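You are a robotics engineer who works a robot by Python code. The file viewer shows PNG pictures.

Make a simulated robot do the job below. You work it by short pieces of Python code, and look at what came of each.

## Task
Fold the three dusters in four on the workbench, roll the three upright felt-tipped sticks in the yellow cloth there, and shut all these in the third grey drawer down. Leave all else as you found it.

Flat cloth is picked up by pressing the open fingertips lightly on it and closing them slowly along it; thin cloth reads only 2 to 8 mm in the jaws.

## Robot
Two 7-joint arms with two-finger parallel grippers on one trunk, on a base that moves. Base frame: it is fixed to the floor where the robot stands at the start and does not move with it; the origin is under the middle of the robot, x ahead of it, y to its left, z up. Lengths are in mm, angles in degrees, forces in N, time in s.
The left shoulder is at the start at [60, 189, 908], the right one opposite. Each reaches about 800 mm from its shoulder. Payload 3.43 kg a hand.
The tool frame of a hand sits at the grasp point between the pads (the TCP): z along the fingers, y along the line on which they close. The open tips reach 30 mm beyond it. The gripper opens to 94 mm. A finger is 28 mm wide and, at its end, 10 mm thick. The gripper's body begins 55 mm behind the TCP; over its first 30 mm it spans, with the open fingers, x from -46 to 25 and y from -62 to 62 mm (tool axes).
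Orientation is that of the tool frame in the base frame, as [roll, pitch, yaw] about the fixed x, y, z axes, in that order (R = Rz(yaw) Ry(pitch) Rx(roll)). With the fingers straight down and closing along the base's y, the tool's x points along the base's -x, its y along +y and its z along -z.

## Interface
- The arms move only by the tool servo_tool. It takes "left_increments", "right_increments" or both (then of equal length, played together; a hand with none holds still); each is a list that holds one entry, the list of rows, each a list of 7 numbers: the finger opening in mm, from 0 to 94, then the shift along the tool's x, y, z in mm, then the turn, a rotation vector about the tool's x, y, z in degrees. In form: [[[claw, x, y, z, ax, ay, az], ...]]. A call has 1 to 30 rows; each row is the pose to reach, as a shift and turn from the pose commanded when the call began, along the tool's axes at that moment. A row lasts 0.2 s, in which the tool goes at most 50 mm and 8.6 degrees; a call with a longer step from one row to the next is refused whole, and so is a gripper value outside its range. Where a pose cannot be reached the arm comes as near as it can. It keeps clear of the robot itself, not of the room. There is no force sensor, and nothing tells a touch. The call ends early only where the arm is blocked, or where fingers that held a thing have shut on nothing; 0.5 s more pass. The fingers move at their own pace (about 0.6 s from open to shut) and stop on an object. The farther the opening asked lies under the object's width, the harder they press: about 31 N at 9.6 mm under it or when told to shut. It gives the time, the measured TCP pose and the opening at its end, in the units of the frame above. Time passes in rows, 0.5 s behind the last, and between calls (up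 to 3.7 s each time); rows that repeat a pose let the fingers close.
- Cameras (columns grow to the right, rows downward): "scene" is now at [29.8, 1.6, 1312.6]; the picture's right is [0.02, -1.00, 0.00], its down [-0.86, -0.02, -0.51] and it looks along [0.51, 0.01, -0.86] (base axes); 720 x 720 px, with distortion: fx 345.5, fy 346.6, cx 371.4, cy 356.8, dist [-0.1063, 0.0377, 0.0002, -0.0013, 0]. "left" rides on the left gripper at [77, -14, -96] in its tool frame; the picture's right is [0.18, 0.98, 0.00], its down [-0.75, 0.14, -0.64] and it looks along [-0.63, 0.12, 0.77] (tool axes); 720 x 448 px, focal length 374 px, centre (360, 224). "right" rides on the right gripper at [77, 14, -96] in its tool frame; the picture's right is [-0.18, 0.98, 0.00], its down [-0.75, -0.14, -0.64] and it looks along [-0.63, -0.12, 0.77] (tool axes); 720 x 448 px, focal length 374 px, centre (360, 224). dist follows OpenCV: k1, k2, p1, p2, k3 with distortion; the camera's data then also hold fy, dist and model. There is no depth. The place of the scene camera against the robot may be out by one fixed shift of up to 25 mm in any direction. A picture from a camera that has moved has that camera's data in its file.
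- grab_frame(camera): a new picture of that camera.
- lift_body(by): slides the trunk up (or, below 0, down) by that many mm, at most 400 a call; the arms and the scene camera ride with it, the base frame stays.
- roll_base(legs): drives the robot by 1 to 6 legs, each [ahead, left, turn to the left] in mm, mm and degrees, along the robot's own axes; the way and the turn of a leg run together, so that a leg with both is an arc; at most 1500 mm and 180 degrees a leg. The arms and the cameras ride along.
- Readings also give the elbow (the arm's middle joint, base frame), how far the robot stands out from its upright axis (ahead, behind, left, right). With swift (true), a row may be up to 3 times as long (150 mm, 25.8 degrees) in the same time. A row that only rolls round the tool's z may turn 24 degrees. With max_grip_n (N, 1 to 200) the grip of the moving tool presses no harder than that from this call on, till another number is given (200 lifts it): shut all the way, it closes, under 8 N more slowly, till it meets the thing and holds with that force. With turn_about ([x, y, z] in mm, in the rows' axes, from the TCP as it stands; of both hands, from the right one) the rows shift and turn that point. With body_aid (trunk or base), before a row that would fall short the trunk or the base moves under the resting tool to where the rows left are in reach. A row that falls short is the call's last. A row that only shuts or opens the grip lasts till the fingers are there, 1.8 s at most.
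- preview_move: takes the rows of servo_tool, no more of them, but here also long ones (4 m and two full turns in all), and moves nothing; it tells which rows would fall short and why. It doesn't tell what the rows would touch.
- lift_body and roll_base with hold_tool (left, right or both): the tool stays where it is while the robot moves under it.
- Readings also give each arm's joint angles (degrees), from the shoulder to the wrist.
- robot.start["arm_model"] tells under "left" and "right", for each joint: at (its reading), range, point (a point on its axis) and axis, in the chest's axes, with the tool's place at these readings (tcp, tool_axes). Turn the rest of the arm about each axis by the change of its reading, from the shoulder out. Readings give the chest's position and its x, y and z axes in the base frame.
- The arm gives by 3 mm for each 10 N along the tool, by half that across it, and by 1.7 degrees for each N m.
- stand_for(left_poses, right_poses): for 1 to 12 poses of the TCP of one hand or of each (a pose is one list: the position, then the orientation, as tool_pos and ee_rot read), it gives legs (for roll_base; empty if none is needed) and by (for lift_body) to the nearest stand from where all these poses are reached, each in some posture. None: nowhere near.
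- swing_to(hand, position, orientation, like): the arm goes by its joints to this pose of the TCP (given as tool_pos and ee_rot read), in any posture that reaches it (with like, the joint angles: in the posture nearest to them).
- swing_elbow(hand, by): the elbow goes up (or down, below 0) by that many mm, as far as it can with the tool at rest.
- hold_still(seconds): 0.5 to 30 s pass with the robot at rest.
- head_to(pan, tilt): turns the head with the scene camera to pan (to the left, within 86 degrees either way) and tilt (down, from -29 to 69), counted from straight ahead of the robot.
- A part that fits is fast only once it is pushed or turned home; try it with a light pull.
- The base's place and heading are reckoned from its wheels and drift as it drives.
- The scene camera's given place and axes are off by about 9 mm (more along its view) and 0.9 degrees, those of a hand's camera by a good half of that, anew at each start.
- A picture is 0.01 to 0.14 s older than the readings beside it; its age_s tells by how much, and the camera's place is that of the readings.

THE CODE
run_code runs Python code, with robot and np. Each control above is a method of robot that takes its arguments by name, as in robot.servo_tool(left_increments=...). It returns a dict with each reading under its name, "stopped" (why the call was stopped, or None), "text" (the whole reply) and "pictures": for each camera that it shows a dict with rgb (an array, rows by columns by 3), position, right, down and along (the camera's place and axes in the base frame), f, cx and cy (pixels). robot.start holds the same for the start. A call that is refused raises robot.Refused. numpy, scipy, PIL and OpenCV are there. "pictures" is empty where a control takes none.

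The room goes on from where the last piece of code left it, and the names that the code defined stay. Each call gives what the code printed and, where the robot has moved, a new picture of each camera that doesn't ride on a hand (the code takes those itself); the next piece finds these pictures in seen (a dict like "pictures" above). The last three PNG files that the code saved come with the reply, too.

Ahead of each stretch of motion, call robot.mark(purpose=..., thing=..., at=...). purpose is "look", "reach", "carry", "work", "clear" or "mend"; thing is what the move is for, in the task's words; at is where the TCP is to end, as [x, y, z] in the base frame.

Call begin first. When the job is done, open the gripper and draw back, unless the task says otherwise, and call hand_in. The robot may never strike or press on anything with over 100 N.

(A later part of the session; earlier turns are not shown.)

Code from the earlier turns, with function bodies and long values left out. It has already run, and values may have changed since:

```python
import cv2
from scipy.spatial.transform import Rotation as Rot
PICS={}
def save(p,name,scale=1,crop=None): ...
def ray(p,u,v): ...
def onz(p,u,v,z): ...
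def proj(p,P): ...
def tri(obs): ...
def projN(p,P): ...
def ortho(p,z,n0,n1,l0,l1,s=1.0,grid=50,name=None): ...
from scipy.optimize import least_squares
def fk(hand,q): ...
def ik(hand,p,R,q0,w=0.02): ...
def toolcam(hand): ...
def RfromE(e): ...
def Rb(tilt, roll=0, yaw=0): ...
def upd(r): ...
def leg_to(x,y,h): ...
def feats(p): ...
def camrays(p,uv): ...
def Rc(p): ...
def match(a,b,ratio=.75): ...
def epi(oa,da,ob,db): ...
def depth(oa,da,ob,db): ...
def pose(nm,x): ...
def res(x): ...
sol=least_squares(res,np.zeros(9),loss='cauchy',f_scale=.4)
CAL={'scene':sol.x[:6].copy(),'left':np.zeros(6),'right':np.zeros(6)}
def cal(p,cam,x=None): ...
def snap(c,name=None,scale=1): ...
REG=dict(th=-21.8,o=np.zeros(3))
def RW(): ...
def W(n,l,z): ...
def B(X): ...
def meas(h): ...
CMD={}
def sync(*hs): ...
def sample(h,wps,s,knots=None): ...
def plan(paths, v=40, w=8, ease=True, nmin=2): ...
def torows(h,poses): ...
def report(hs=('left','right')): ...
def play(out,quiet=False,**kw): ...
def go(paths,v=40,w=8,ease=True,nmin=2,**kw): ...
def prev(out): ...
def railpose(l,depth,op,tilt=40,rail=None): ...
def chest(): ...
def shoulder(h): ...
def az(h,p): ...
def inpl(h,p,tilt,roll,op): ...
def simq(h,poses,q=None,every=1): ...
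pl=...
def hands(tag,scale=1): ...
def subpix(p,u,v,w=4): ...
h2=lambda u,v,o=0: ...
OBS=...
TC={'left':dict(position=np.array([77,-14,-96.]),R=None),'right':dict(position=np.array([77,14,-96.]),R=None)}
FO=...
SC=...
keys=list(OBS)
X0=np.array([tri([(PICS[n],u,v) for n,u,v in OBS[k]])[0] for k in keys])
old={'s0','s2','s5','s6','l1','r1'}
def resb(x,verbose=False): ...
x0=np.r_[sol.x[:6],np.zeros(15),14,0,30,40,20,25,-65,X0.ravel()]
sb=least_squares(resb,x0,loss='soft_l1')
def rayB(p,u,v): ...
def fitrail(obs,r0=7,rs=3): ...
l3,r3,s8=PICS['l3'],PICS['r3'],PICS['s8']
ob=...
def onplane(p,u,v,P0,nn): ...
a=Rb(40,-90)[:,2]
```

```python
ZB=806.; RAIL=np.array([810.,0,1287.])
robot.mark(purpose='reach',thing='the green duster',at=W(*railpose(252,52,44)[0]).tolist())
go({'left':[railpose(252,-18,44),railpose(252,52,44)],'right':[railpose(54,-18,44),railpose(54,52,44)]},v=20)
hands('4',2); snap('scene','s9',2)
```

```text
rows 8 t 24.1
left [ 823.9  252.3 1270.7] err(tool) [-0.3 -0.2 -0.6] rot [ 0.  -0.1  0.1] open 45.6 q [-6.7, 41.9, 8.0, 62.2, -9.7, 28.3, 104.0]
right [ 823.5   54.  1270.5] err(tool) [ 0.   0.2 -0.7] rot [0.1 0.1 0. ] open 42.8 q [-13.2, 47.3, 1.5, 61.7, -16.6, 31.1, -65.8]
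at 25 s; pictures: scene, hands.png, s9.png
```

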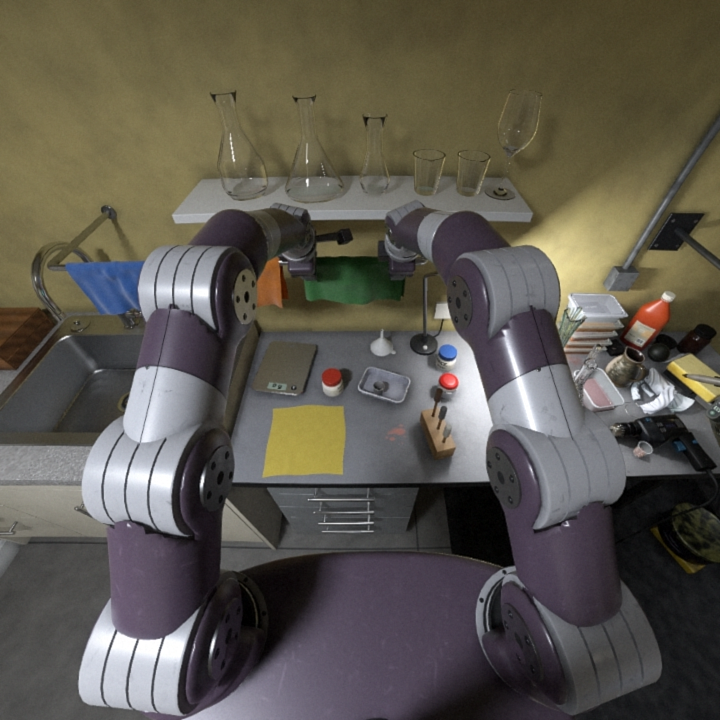

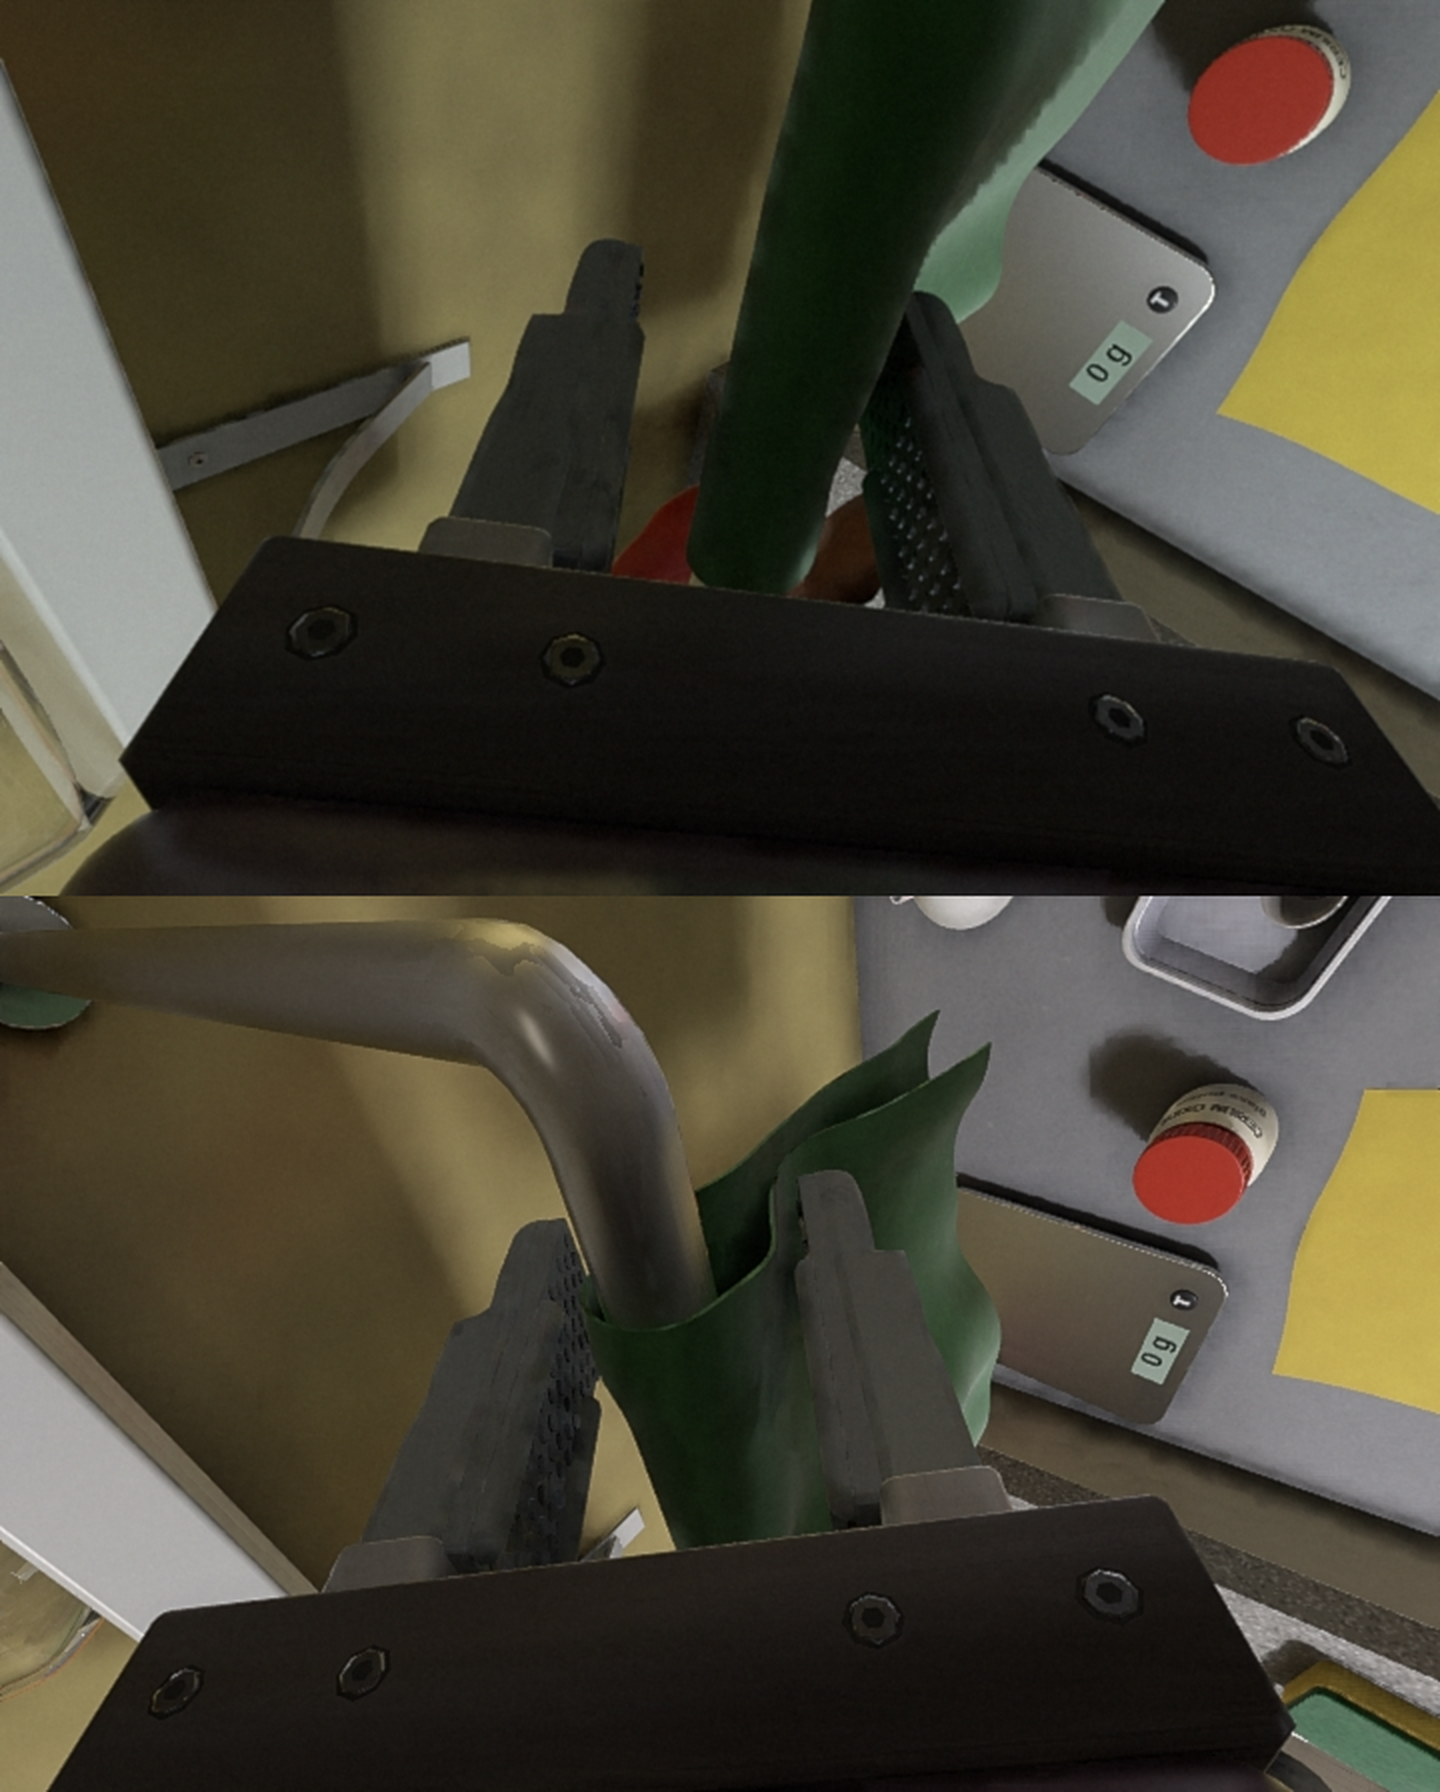

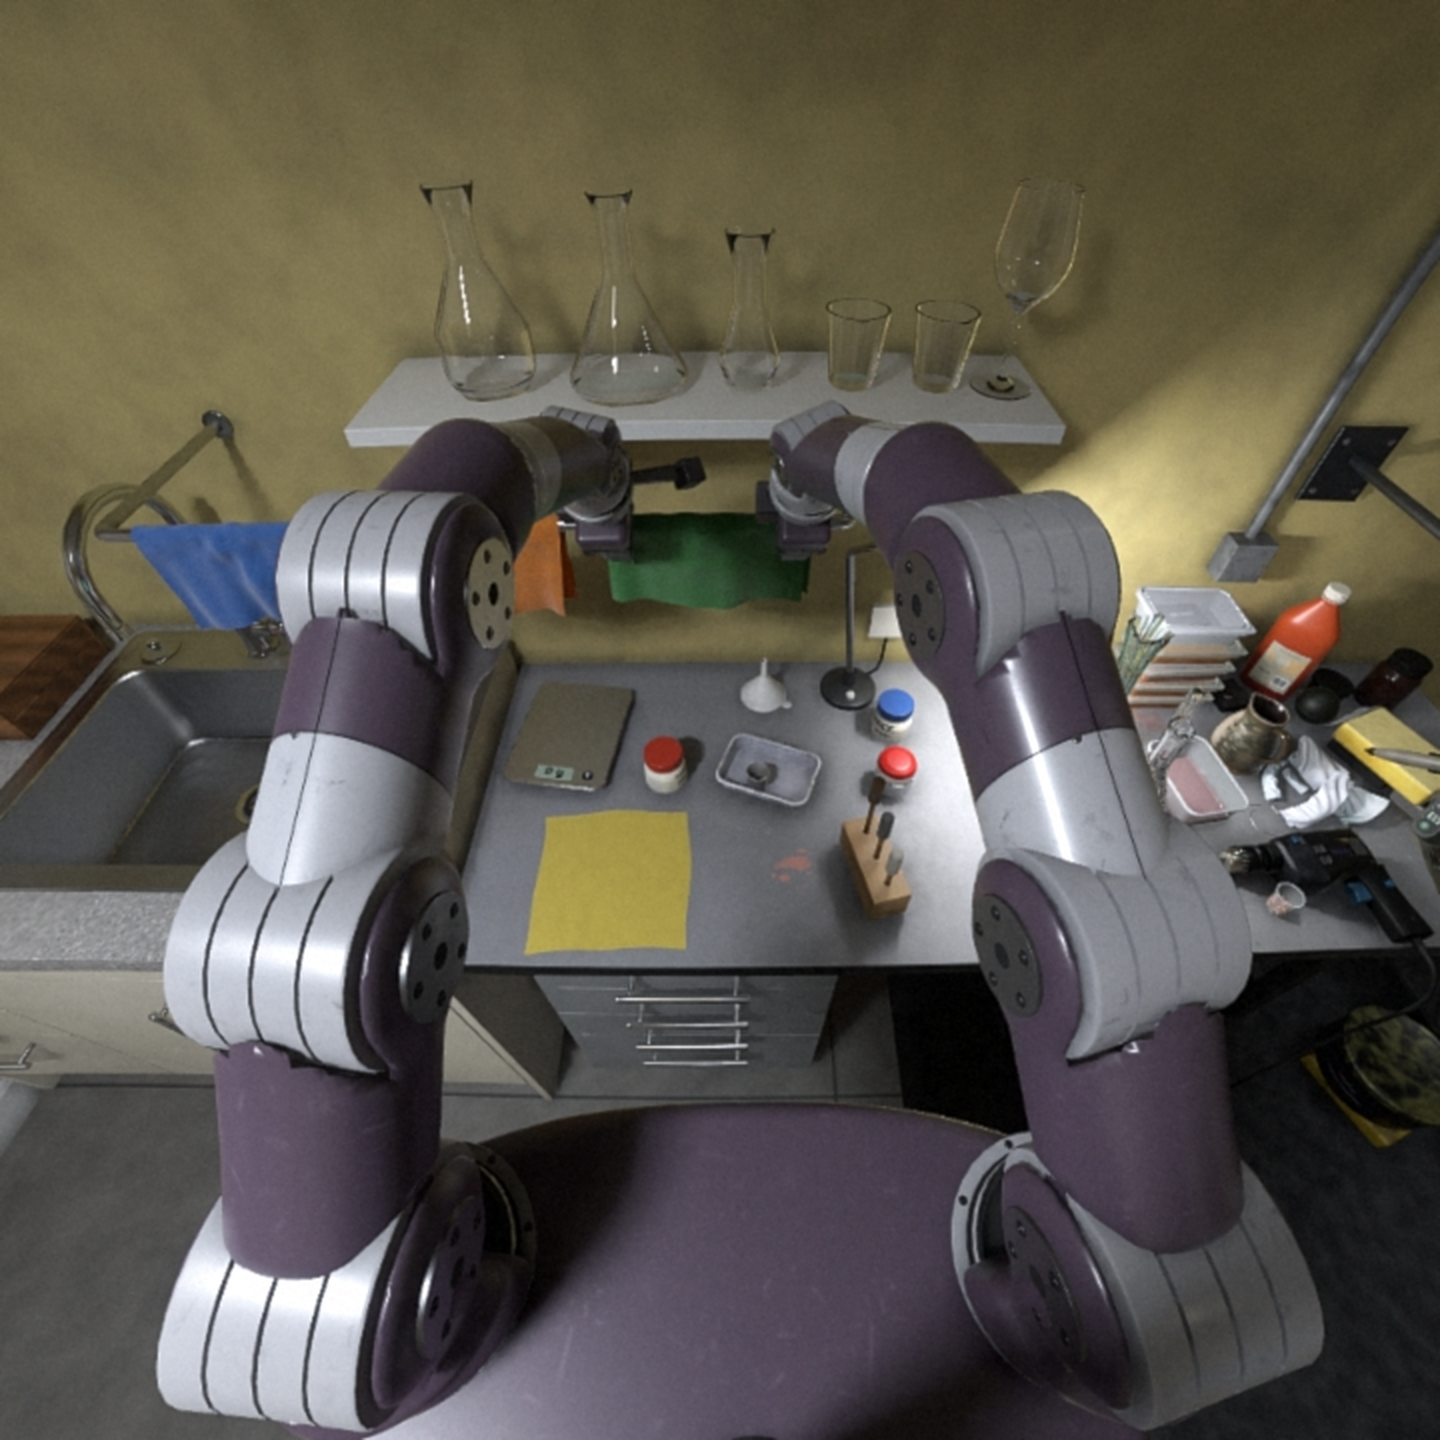

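```python
def grip(ops,n=1,**kw):
    return play({h:[(CMD[h][0],CMD[h][1],o)]*n for h,o in ops.items()},**kw)
robot.mark(purpose='reach',thing='the green duster',at=W(*CMD['left'][0]).tolist())
grip({'left':0,'right':0},max_grip_n=9)
hands('5',2)
```

```text
rows 1 t 27.0
left [ 822.6  252.1 1270.4] err(tool) [-0.1  1.  -1.2] rot [ 0.  -0.   0.1] open 22.4 q [-6.7, 41.8, 8.1, 62.3, -9.5, 28.2, 103.7]
right [ 822.8   53.8 1270.9] err(tool) [ 0.2  0.6 -1.5] rot [-0.2  0.2  0.2] open 22.4 q [-13.2, 47.6, 1.3, 61.3, -16.2, 31.7, -66.0]
at 27 s; pictures: scene, hands.png
```

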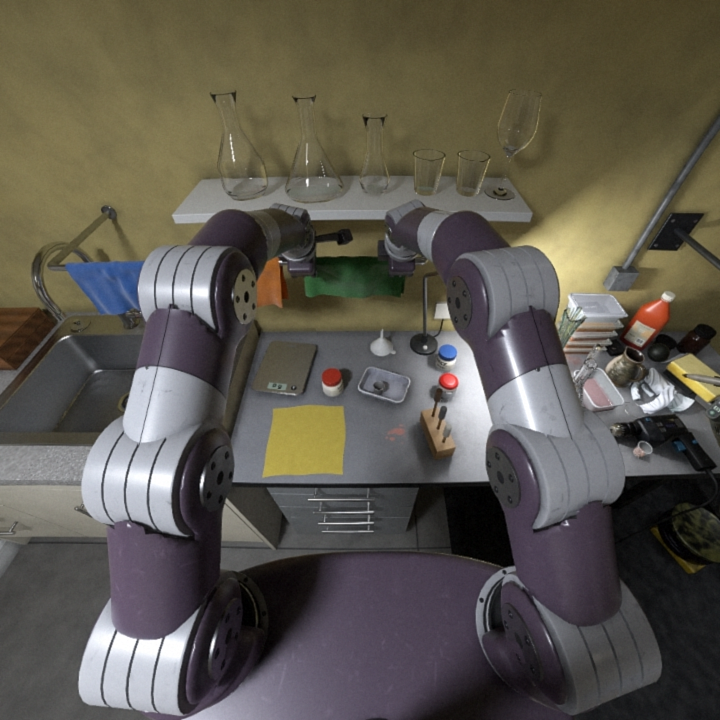

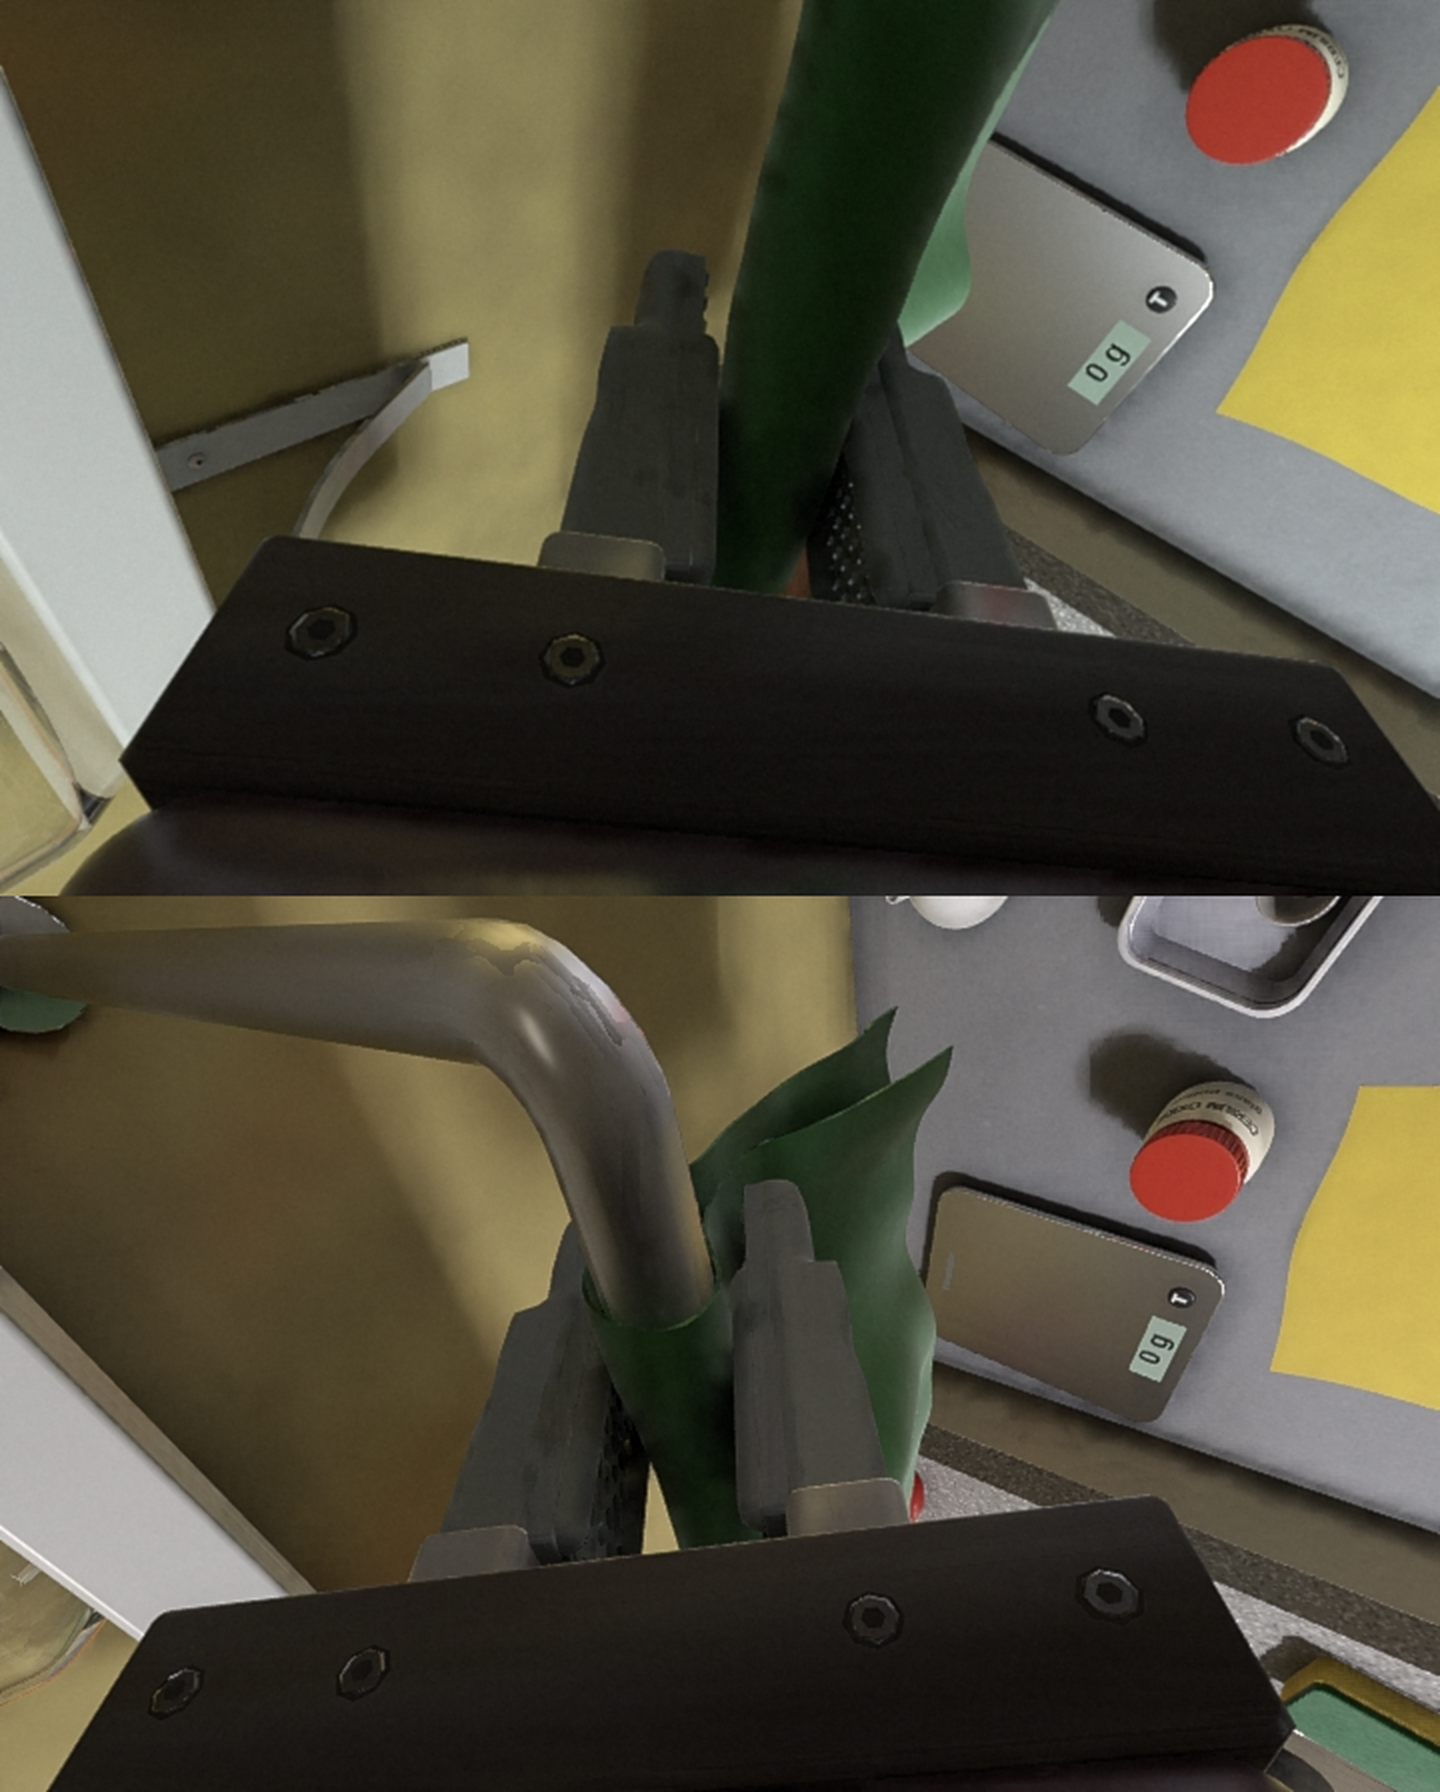

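```python
robot.mark(purpose='carry',thing='the green duster',at=W(*railpose(252,22,0)[0]).tolist())
def rp(l,depth,op,dy=0):
    p,R,o=railpose(l,depth,op); return (p+R[:,1]*dy,R,o)
go({'left':[rp(252,22,0,.8)],'right':[rp(54,22,0,.5)]},v=7)
hands('6',2)
```

```text
rows 7 t 28.9
left [ 804.7  252.  1291.8] err(tool) [0.  0.2 0.9] rot [0.  0.1 0.3] open 18.0 q [-7.0, 35.9, 9.2, 67.3, -9.9, 28.0, 104.1]
right [ 805.2   53.8 1292.1] err(tool) [ 0.2 -0.1  1. ] rot [-0.2  0.1  0.2] open 18.0 q [-13.7, 41.7, 2.2, 66.6, -16.7, 31.3, -65.1]
at 29 s; pictures: scene, hands.png
```

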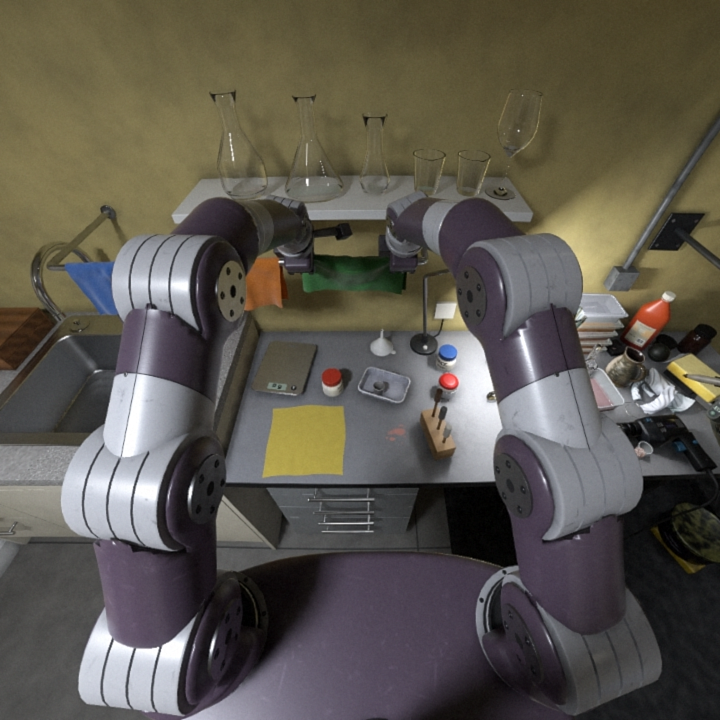

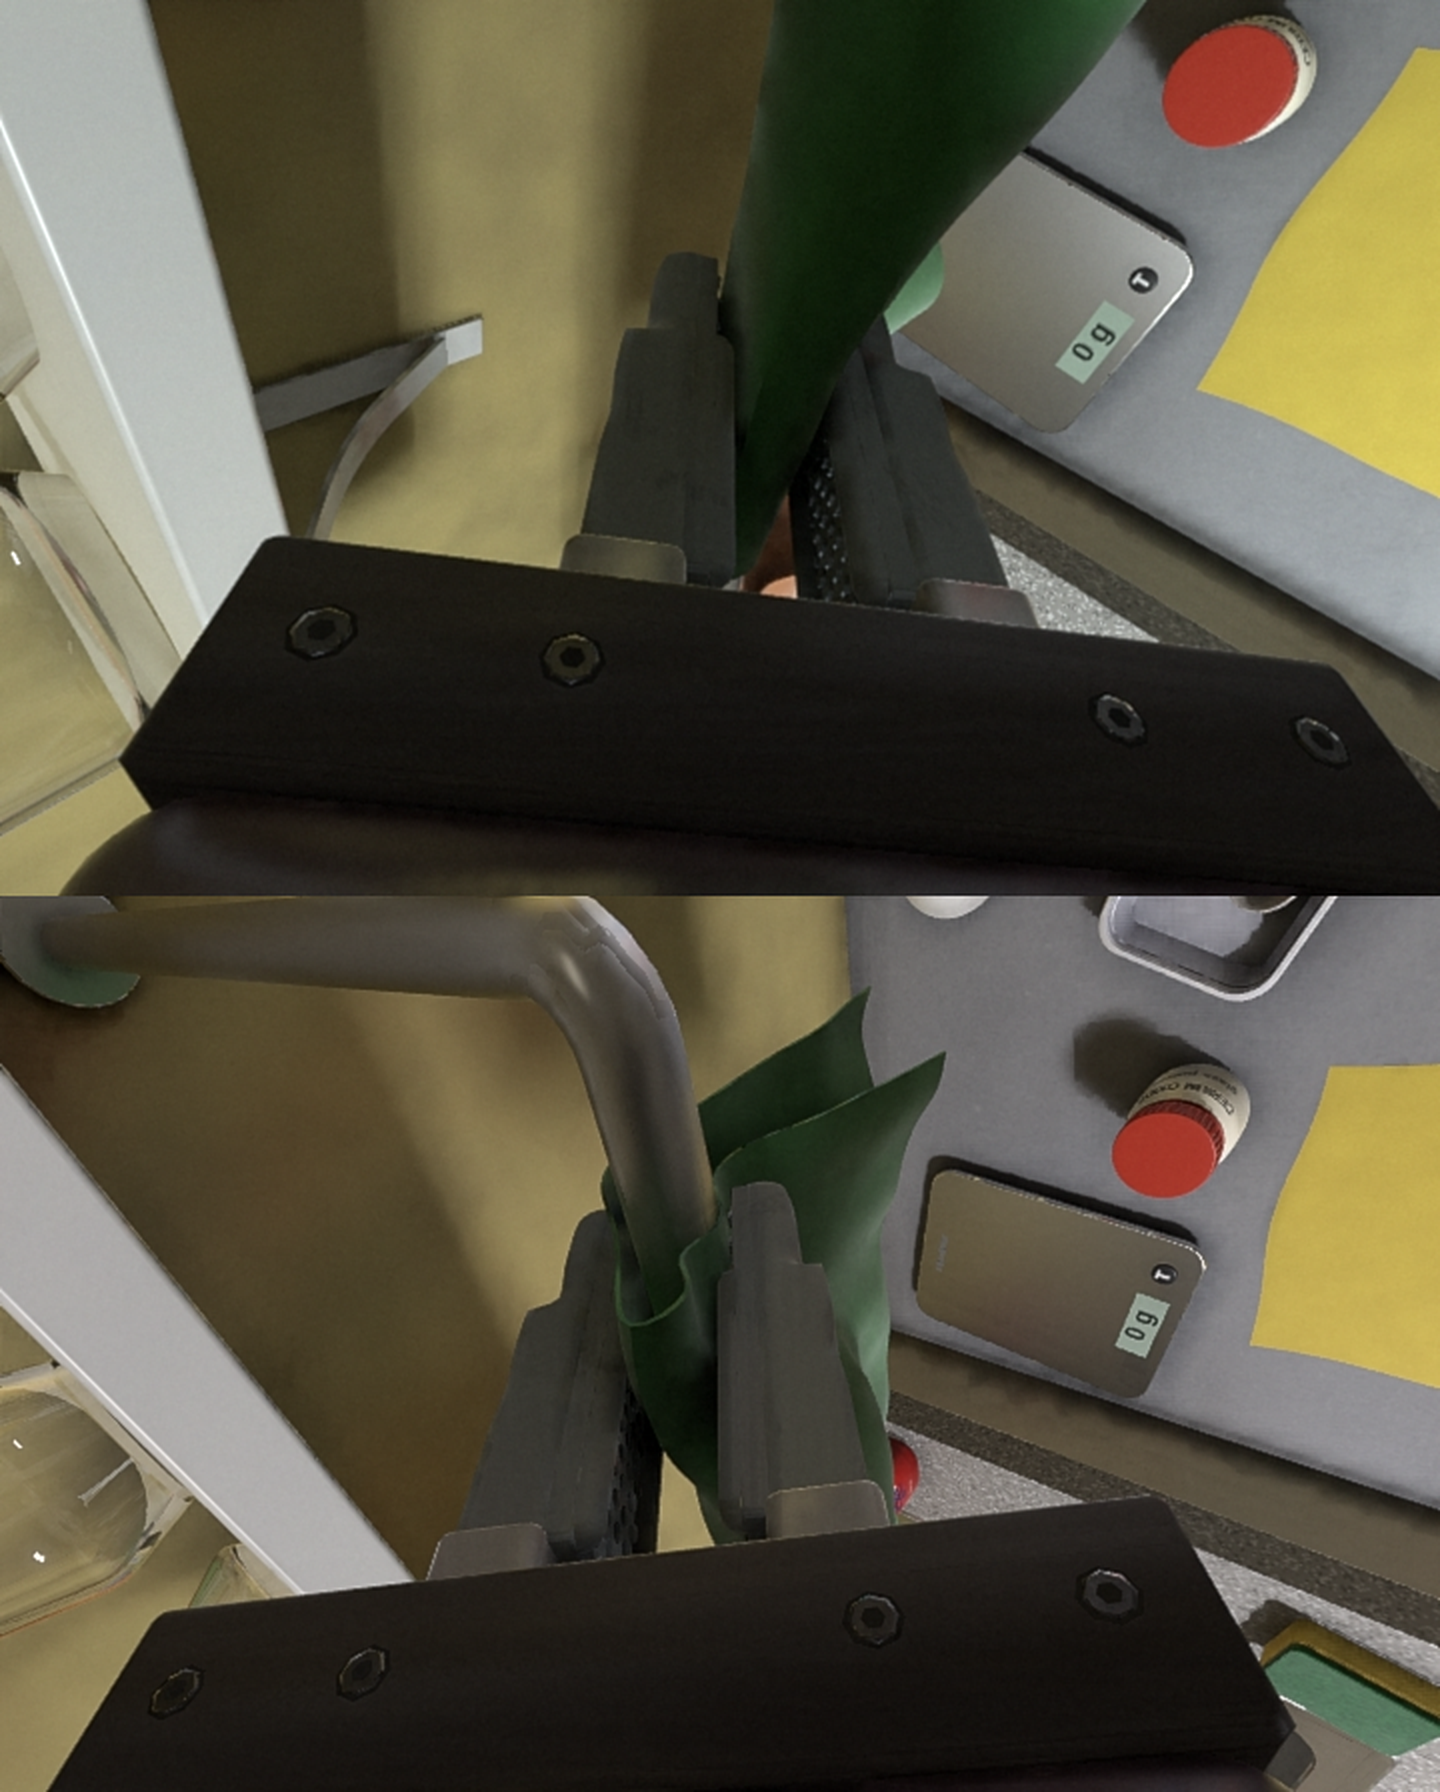

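```python
robot.mark(purpose='carry',thing='the green duster',at=W(*railpose(252,-22,0)[0]).tolist())
go({'left':[rp(252,-22,0,.8)],'right':[rp(54,-22,0,.5)]},v=6)
hands('7',2); snap('scene','s10',2)
```

```text
rows 10 t 31.7
left [ 775.4  252.1 1327.1] err(tool) [-0.1 -0.1 -0.9] rot [-0.1 -0.1 -0.1] open 6.4 q [-7.5, 28.6, 9.4, 72.5, -10.1, 30.1, 104.8]
right [ 774.7   53.8 1327.2] err(tool) [ 0.2  0.7 -1.5] rot [-0.  -0.3 -0.2] open 6.8 q [-14.3, 34.0, 2.7, 72.9, -16.5, 32.2, -65.4]
at 35 s; pictures: scene, hands.png, s10.png
```

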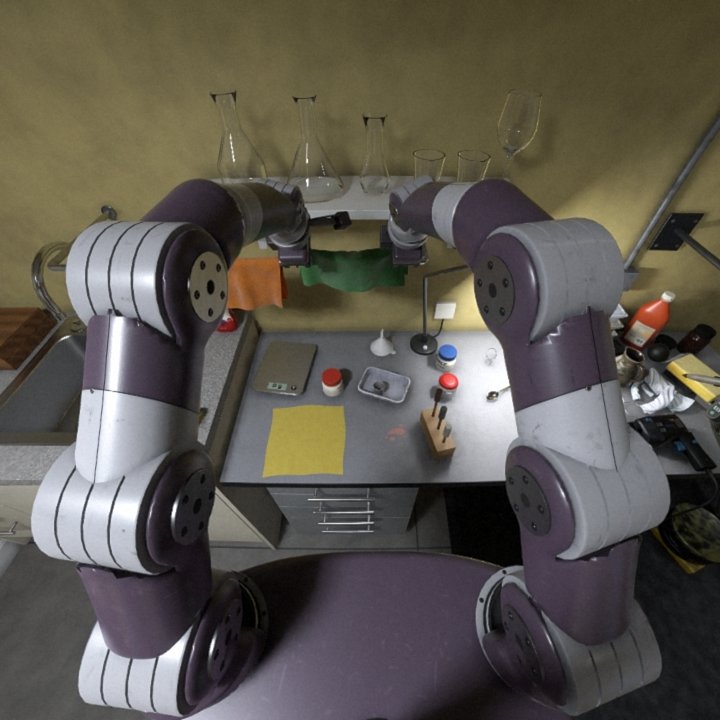

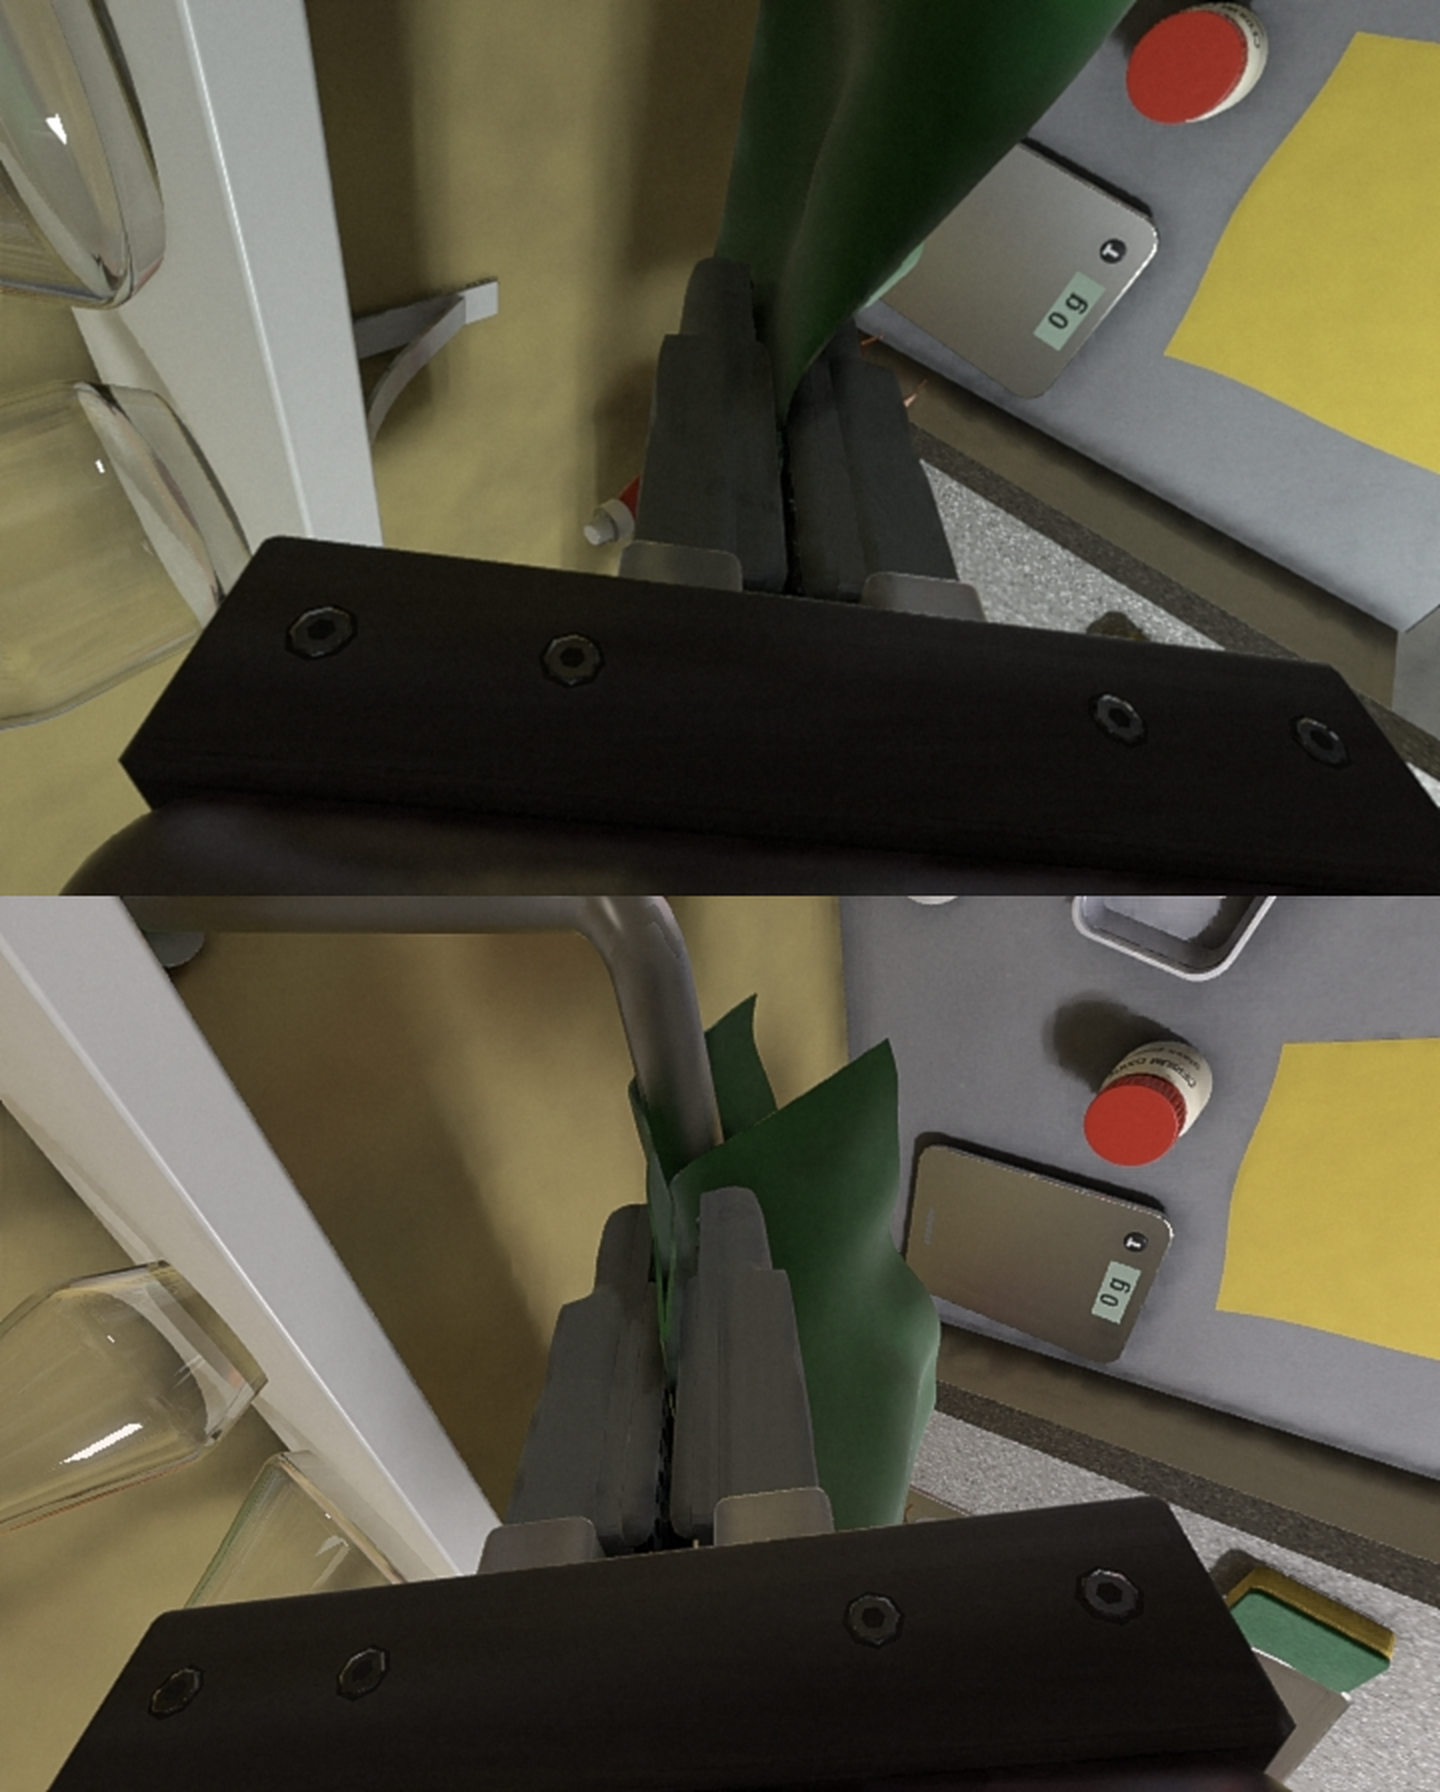

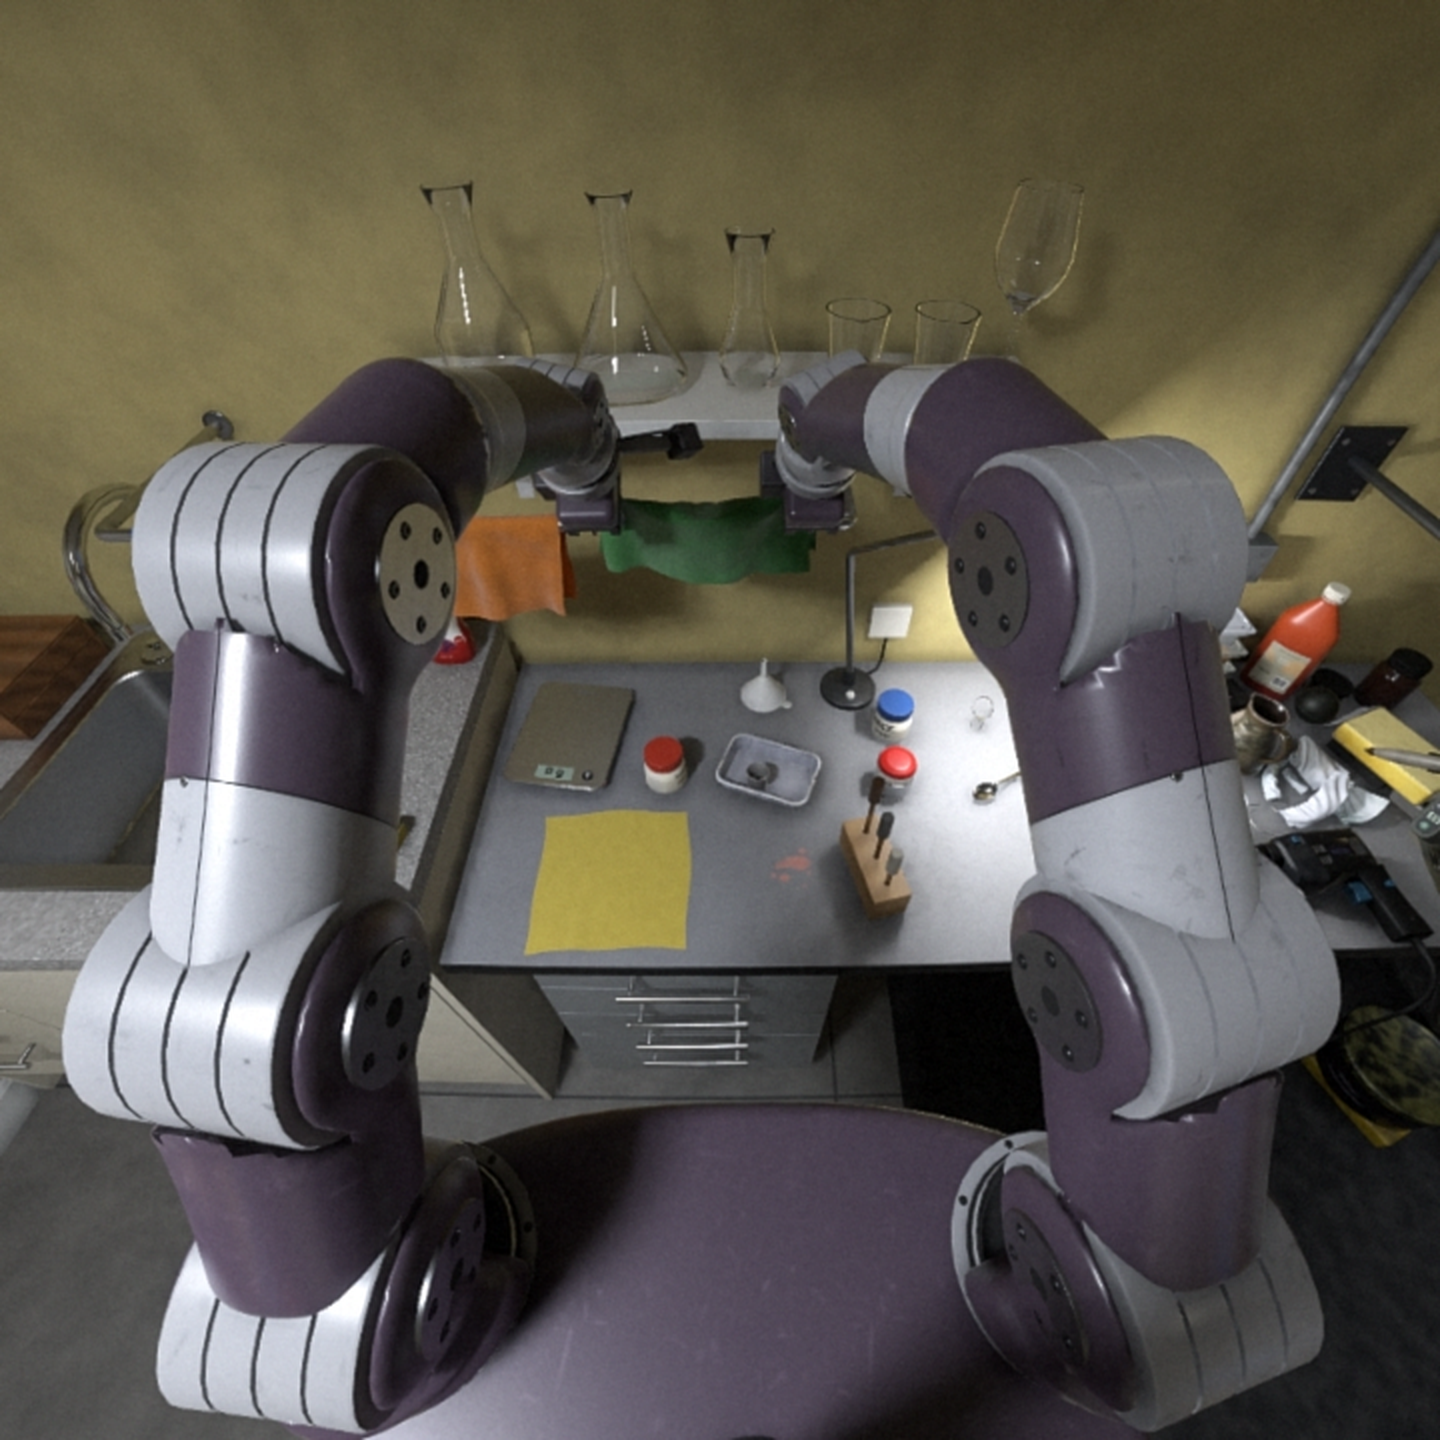

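```python
def ortho(p,z,n0,n1,l0,l1,s=1.0,grid=50,name=None):
    ns=np.arange(n1,n0,-1/s); ls=np.arange(l1,l0,-1/s)
    P=ns[:,None,None]*RW()[:,0]+ls[None,:,None]*RW()[:,1]+np.array([0,0,z])+REG['o']
    u,v=projN(p,P)
    im=cv2.remap(p['rgb'],u.astype('f4'),v.astype('f4'),cv2.INTER_CUBIC)
    if grid:
        ov=im.copy()
        for n in range(int(np.ceil(n0/grid)*grid),int(n1),grid):
            y=int(round((n1-n)*s)); cv2.line(ov,(0,y),(im.shape[1],y),(0,255,255),1)
        for l in range(int(np.ceil(l0/grid)*grid),int(l1),grid):
            x=int(round((l1-l)*s)); cv2.line(ov,(x,0),(x,im.shape[0]),(0,255,255),1)
        im=cv2.addWeighted(im,.75,ov,.25,0)
        for n in range(int(np.ceil(n0/grid)*grid),int(n1),grid):
            y=int(round((n1-n)*s)); cv2.putText(im,str(n),(2,y-2),0,.45,(255,0,0),1)
        for l in range(int(np.ceil(l0/grid)*grid),int(l1),grid):
            x=int(round((l1-l)*s)); cv2.putText(im,str(l),(x+2,12),0,.45,(255,0,0),1)
    if name: save(im,name)
    return im
ortho(PICS['s9'],ZB,450,900,-300,560,1.7,name='o')
for uv in [(20,650),(300,598),(700,517)]: print(onplane(PICS['r2'],uv[0],uv[1]-448,[0,0,ZB],np.array([0,0,1.])))
def pair(n,lc,z,tilt,sep=198,f=1,op=0):
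    out={}
    for h,s in(('left',1),('right',-1)):
        p=np.array([n,lc+s*sep/2,z],float); out[h]=(p,Rb(tilt,-90,f*az(h,p)),op)
    return out
def paths(*prs): return {h:[p[h] for p in prs] for h in prs[0]}
pl=plan(paths(pair(715,152,1355,45,196,.5),pair(640,145,1290,42,192,1),pair(600,125,1130,48,192,1),pair(600,105,1010,62,192,1),pair(605,94,935,78,198,0)),v=40)
for h in pl: simq(h,pl[h],every=1)
prev(pl)
```

```text
[ 505.4 -378.1  806. ]
[ 505.6 -149.   806. ]
[501.4 111.6 806. ]
left 0 [ 762.  252. 1338.] [ -7  25  10  76 -10  28 104] 0.0
left 1 [ 735.  251. 1352.] [ -8  18  12  84 -10  24 103] 0.0
left 2 [ 704.  249. 1353.] [ -8  11  14  92  -9  19 101] 0.0
left 3 [ 672.  246. 1332.] [ -8   6  17 100  -7  14  98] 0.0
left 4 [ 646.  242. 1301.] [ -9   3  20 106  -3   8  94] 0.0
left 5 [ 631.  239. 1271.] [ -9   2  24 110   0   1  90] 0.1
left 6 [ 619.  234. 1237.] [-10   2  28 113   0  -8  90] 0.0
left 7 [ 609.  230. 1200.] [-11   4  33 115   0 -18  90] 0.0
left 8 [ 602.  225. 1162.] [-12   8  38 115   0 -28  90] 0.0
left 9 [ 600.  220. 1126.] [-12  14  43 112   0 -37  90] 0.0
left 10 [ 600.  214. 1088.] [-13  21  48 107   0 -49  90] 0.0
left 11 [ 600.  207. 1050.] [-14  29  53 101   0 -59  90] 0.0
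left 12 [ 600.  202. 1016.] [-15  38  56  93   0 -68  90] 0.0
left 13 [600. 198. 987.] [-19  47  57  86   8 -76  91] 0.0
left 14 [602. 195. 961.] [-23  56  57  77  17 -81  93] 0.0
left 15 [604. 194. 943.] [-27  64  55  70  24 -84  94] 0.0
left 16 [605. 193. 935.] [-28  68  54  66  28 -86  94] 0.0
right 0 [ 762.   54. 1338.] [-14  31   3  76 -17  30 -66] 0.0
right 1 [ 735.   54. 1352.] [-15  23   5  84 -17  25 -67] 0.0
right 2 [ 704.   54. 1353.] [-15  16   7  93 -15  20 -70] 0.0
right 3 [ 672.   52. 1332.] [-15  11  10 102 -13  14 -75] 0.0
right 4 [ 646.   50. 1301.] [-14   9  12 109  -6   8 -83] 0.0
right 5 [ 631.   47. 1271.] [-14   6  20 110  -9   1 -80] 0.0
right 6 [ 619.   43. 1237.] [-14   6  24 115   3  -9 -92] 0.0
right 7 [ 609.   39. 1200.] [-14   8  28 117   1 -19 -91] 0.0
right 8 [ 602.   34. 1162.] [-13  12  33 117   1 -29 -90] 0.0
right 9 [ 600.   28. 1126.] [-12  17  38 115   0 -38 -90] 0.0
right 10 [ 600.   23. 1088.] [-12  24  43 111   0 -50 -90] 0.0
right 11 [ 600.   16. 1050.] [-11  32  48 105   0 -62 -90] 0.0
right 12 [ 600.   10. 1016.] [-10  40  52  98   0 -71 -90] 0.0
right 13 [600.   5. 987.] [-11  49  54  90   4 -79 -89] 0.0
right 14 [602.   0. 961.] [-13  58  54  82   8 -86 -88] 0.0
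right 15 [604.  -3. 943.] [-14  65  54  75  12 -90 -87] 0.0
right 16 [605.  -5. 935.] [-15  69  53  72  14 -91 -87] 0.0
every row is in reach
at 40 s; pictures: scene, o.png
```

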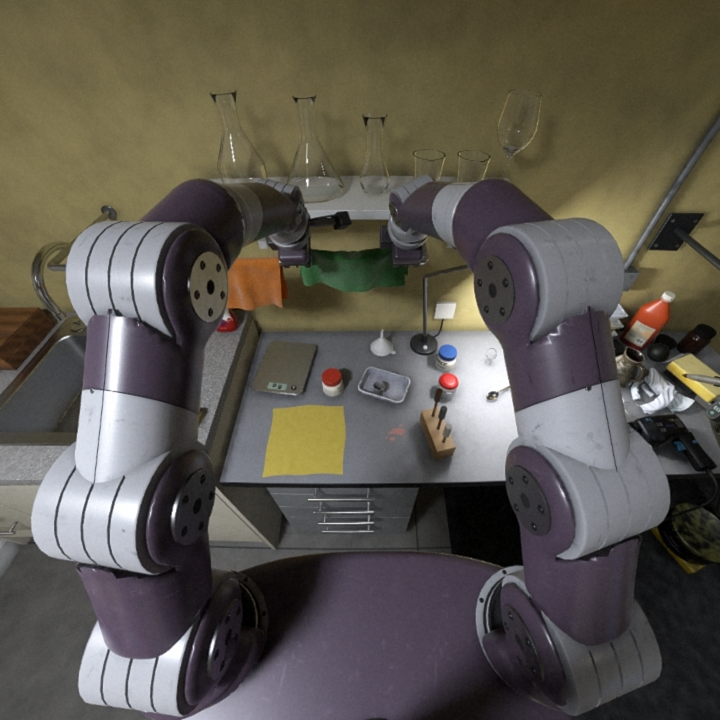

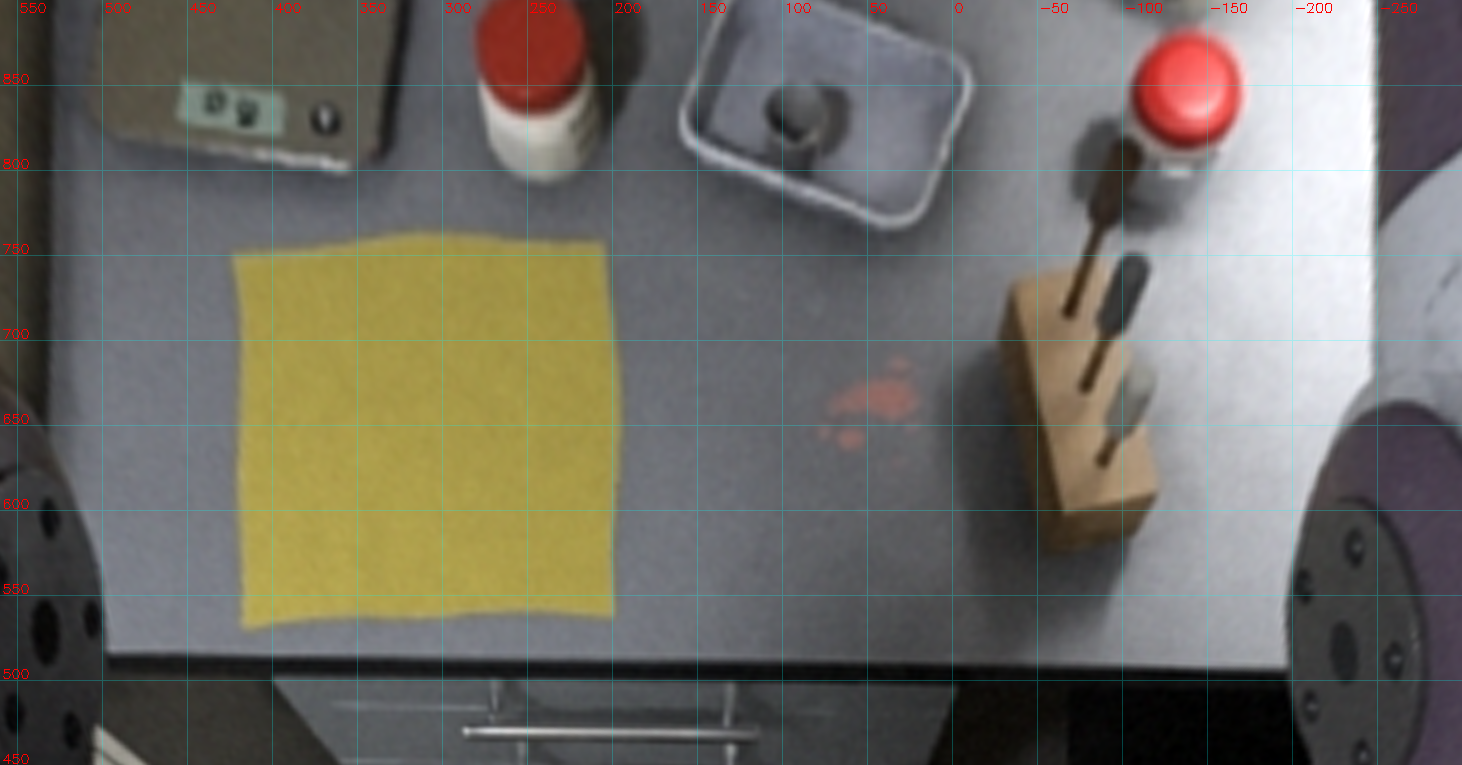

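```python
robot.mark(purpose='carry',thing='the green duster',at=W(605,193,935).tolist())
play(pl)
hands('8',2); snap('scene','s11',2)
```

```text
rows 17 t 45.9
left [603.2 192.6 935.5] err(tool) [ 0.4 -0.1 -1.8] rot [-0.2 -0.   0.1] open 6.4 q [-28.4, 67.2, 54.4, 67.6, 28.1, -86.0, 94.4]
right [603.8  -4.9 936.8] err(tool) [-0.1 -1.5 -1.5] rot [-0.2  0.1 -0.1] open 6.8 q [-14.9, 57.3, 77.3, 50.4, 14.6, -82.7, -88.9]
at 47 s; pictures: scene, hands.png, s11.png
```

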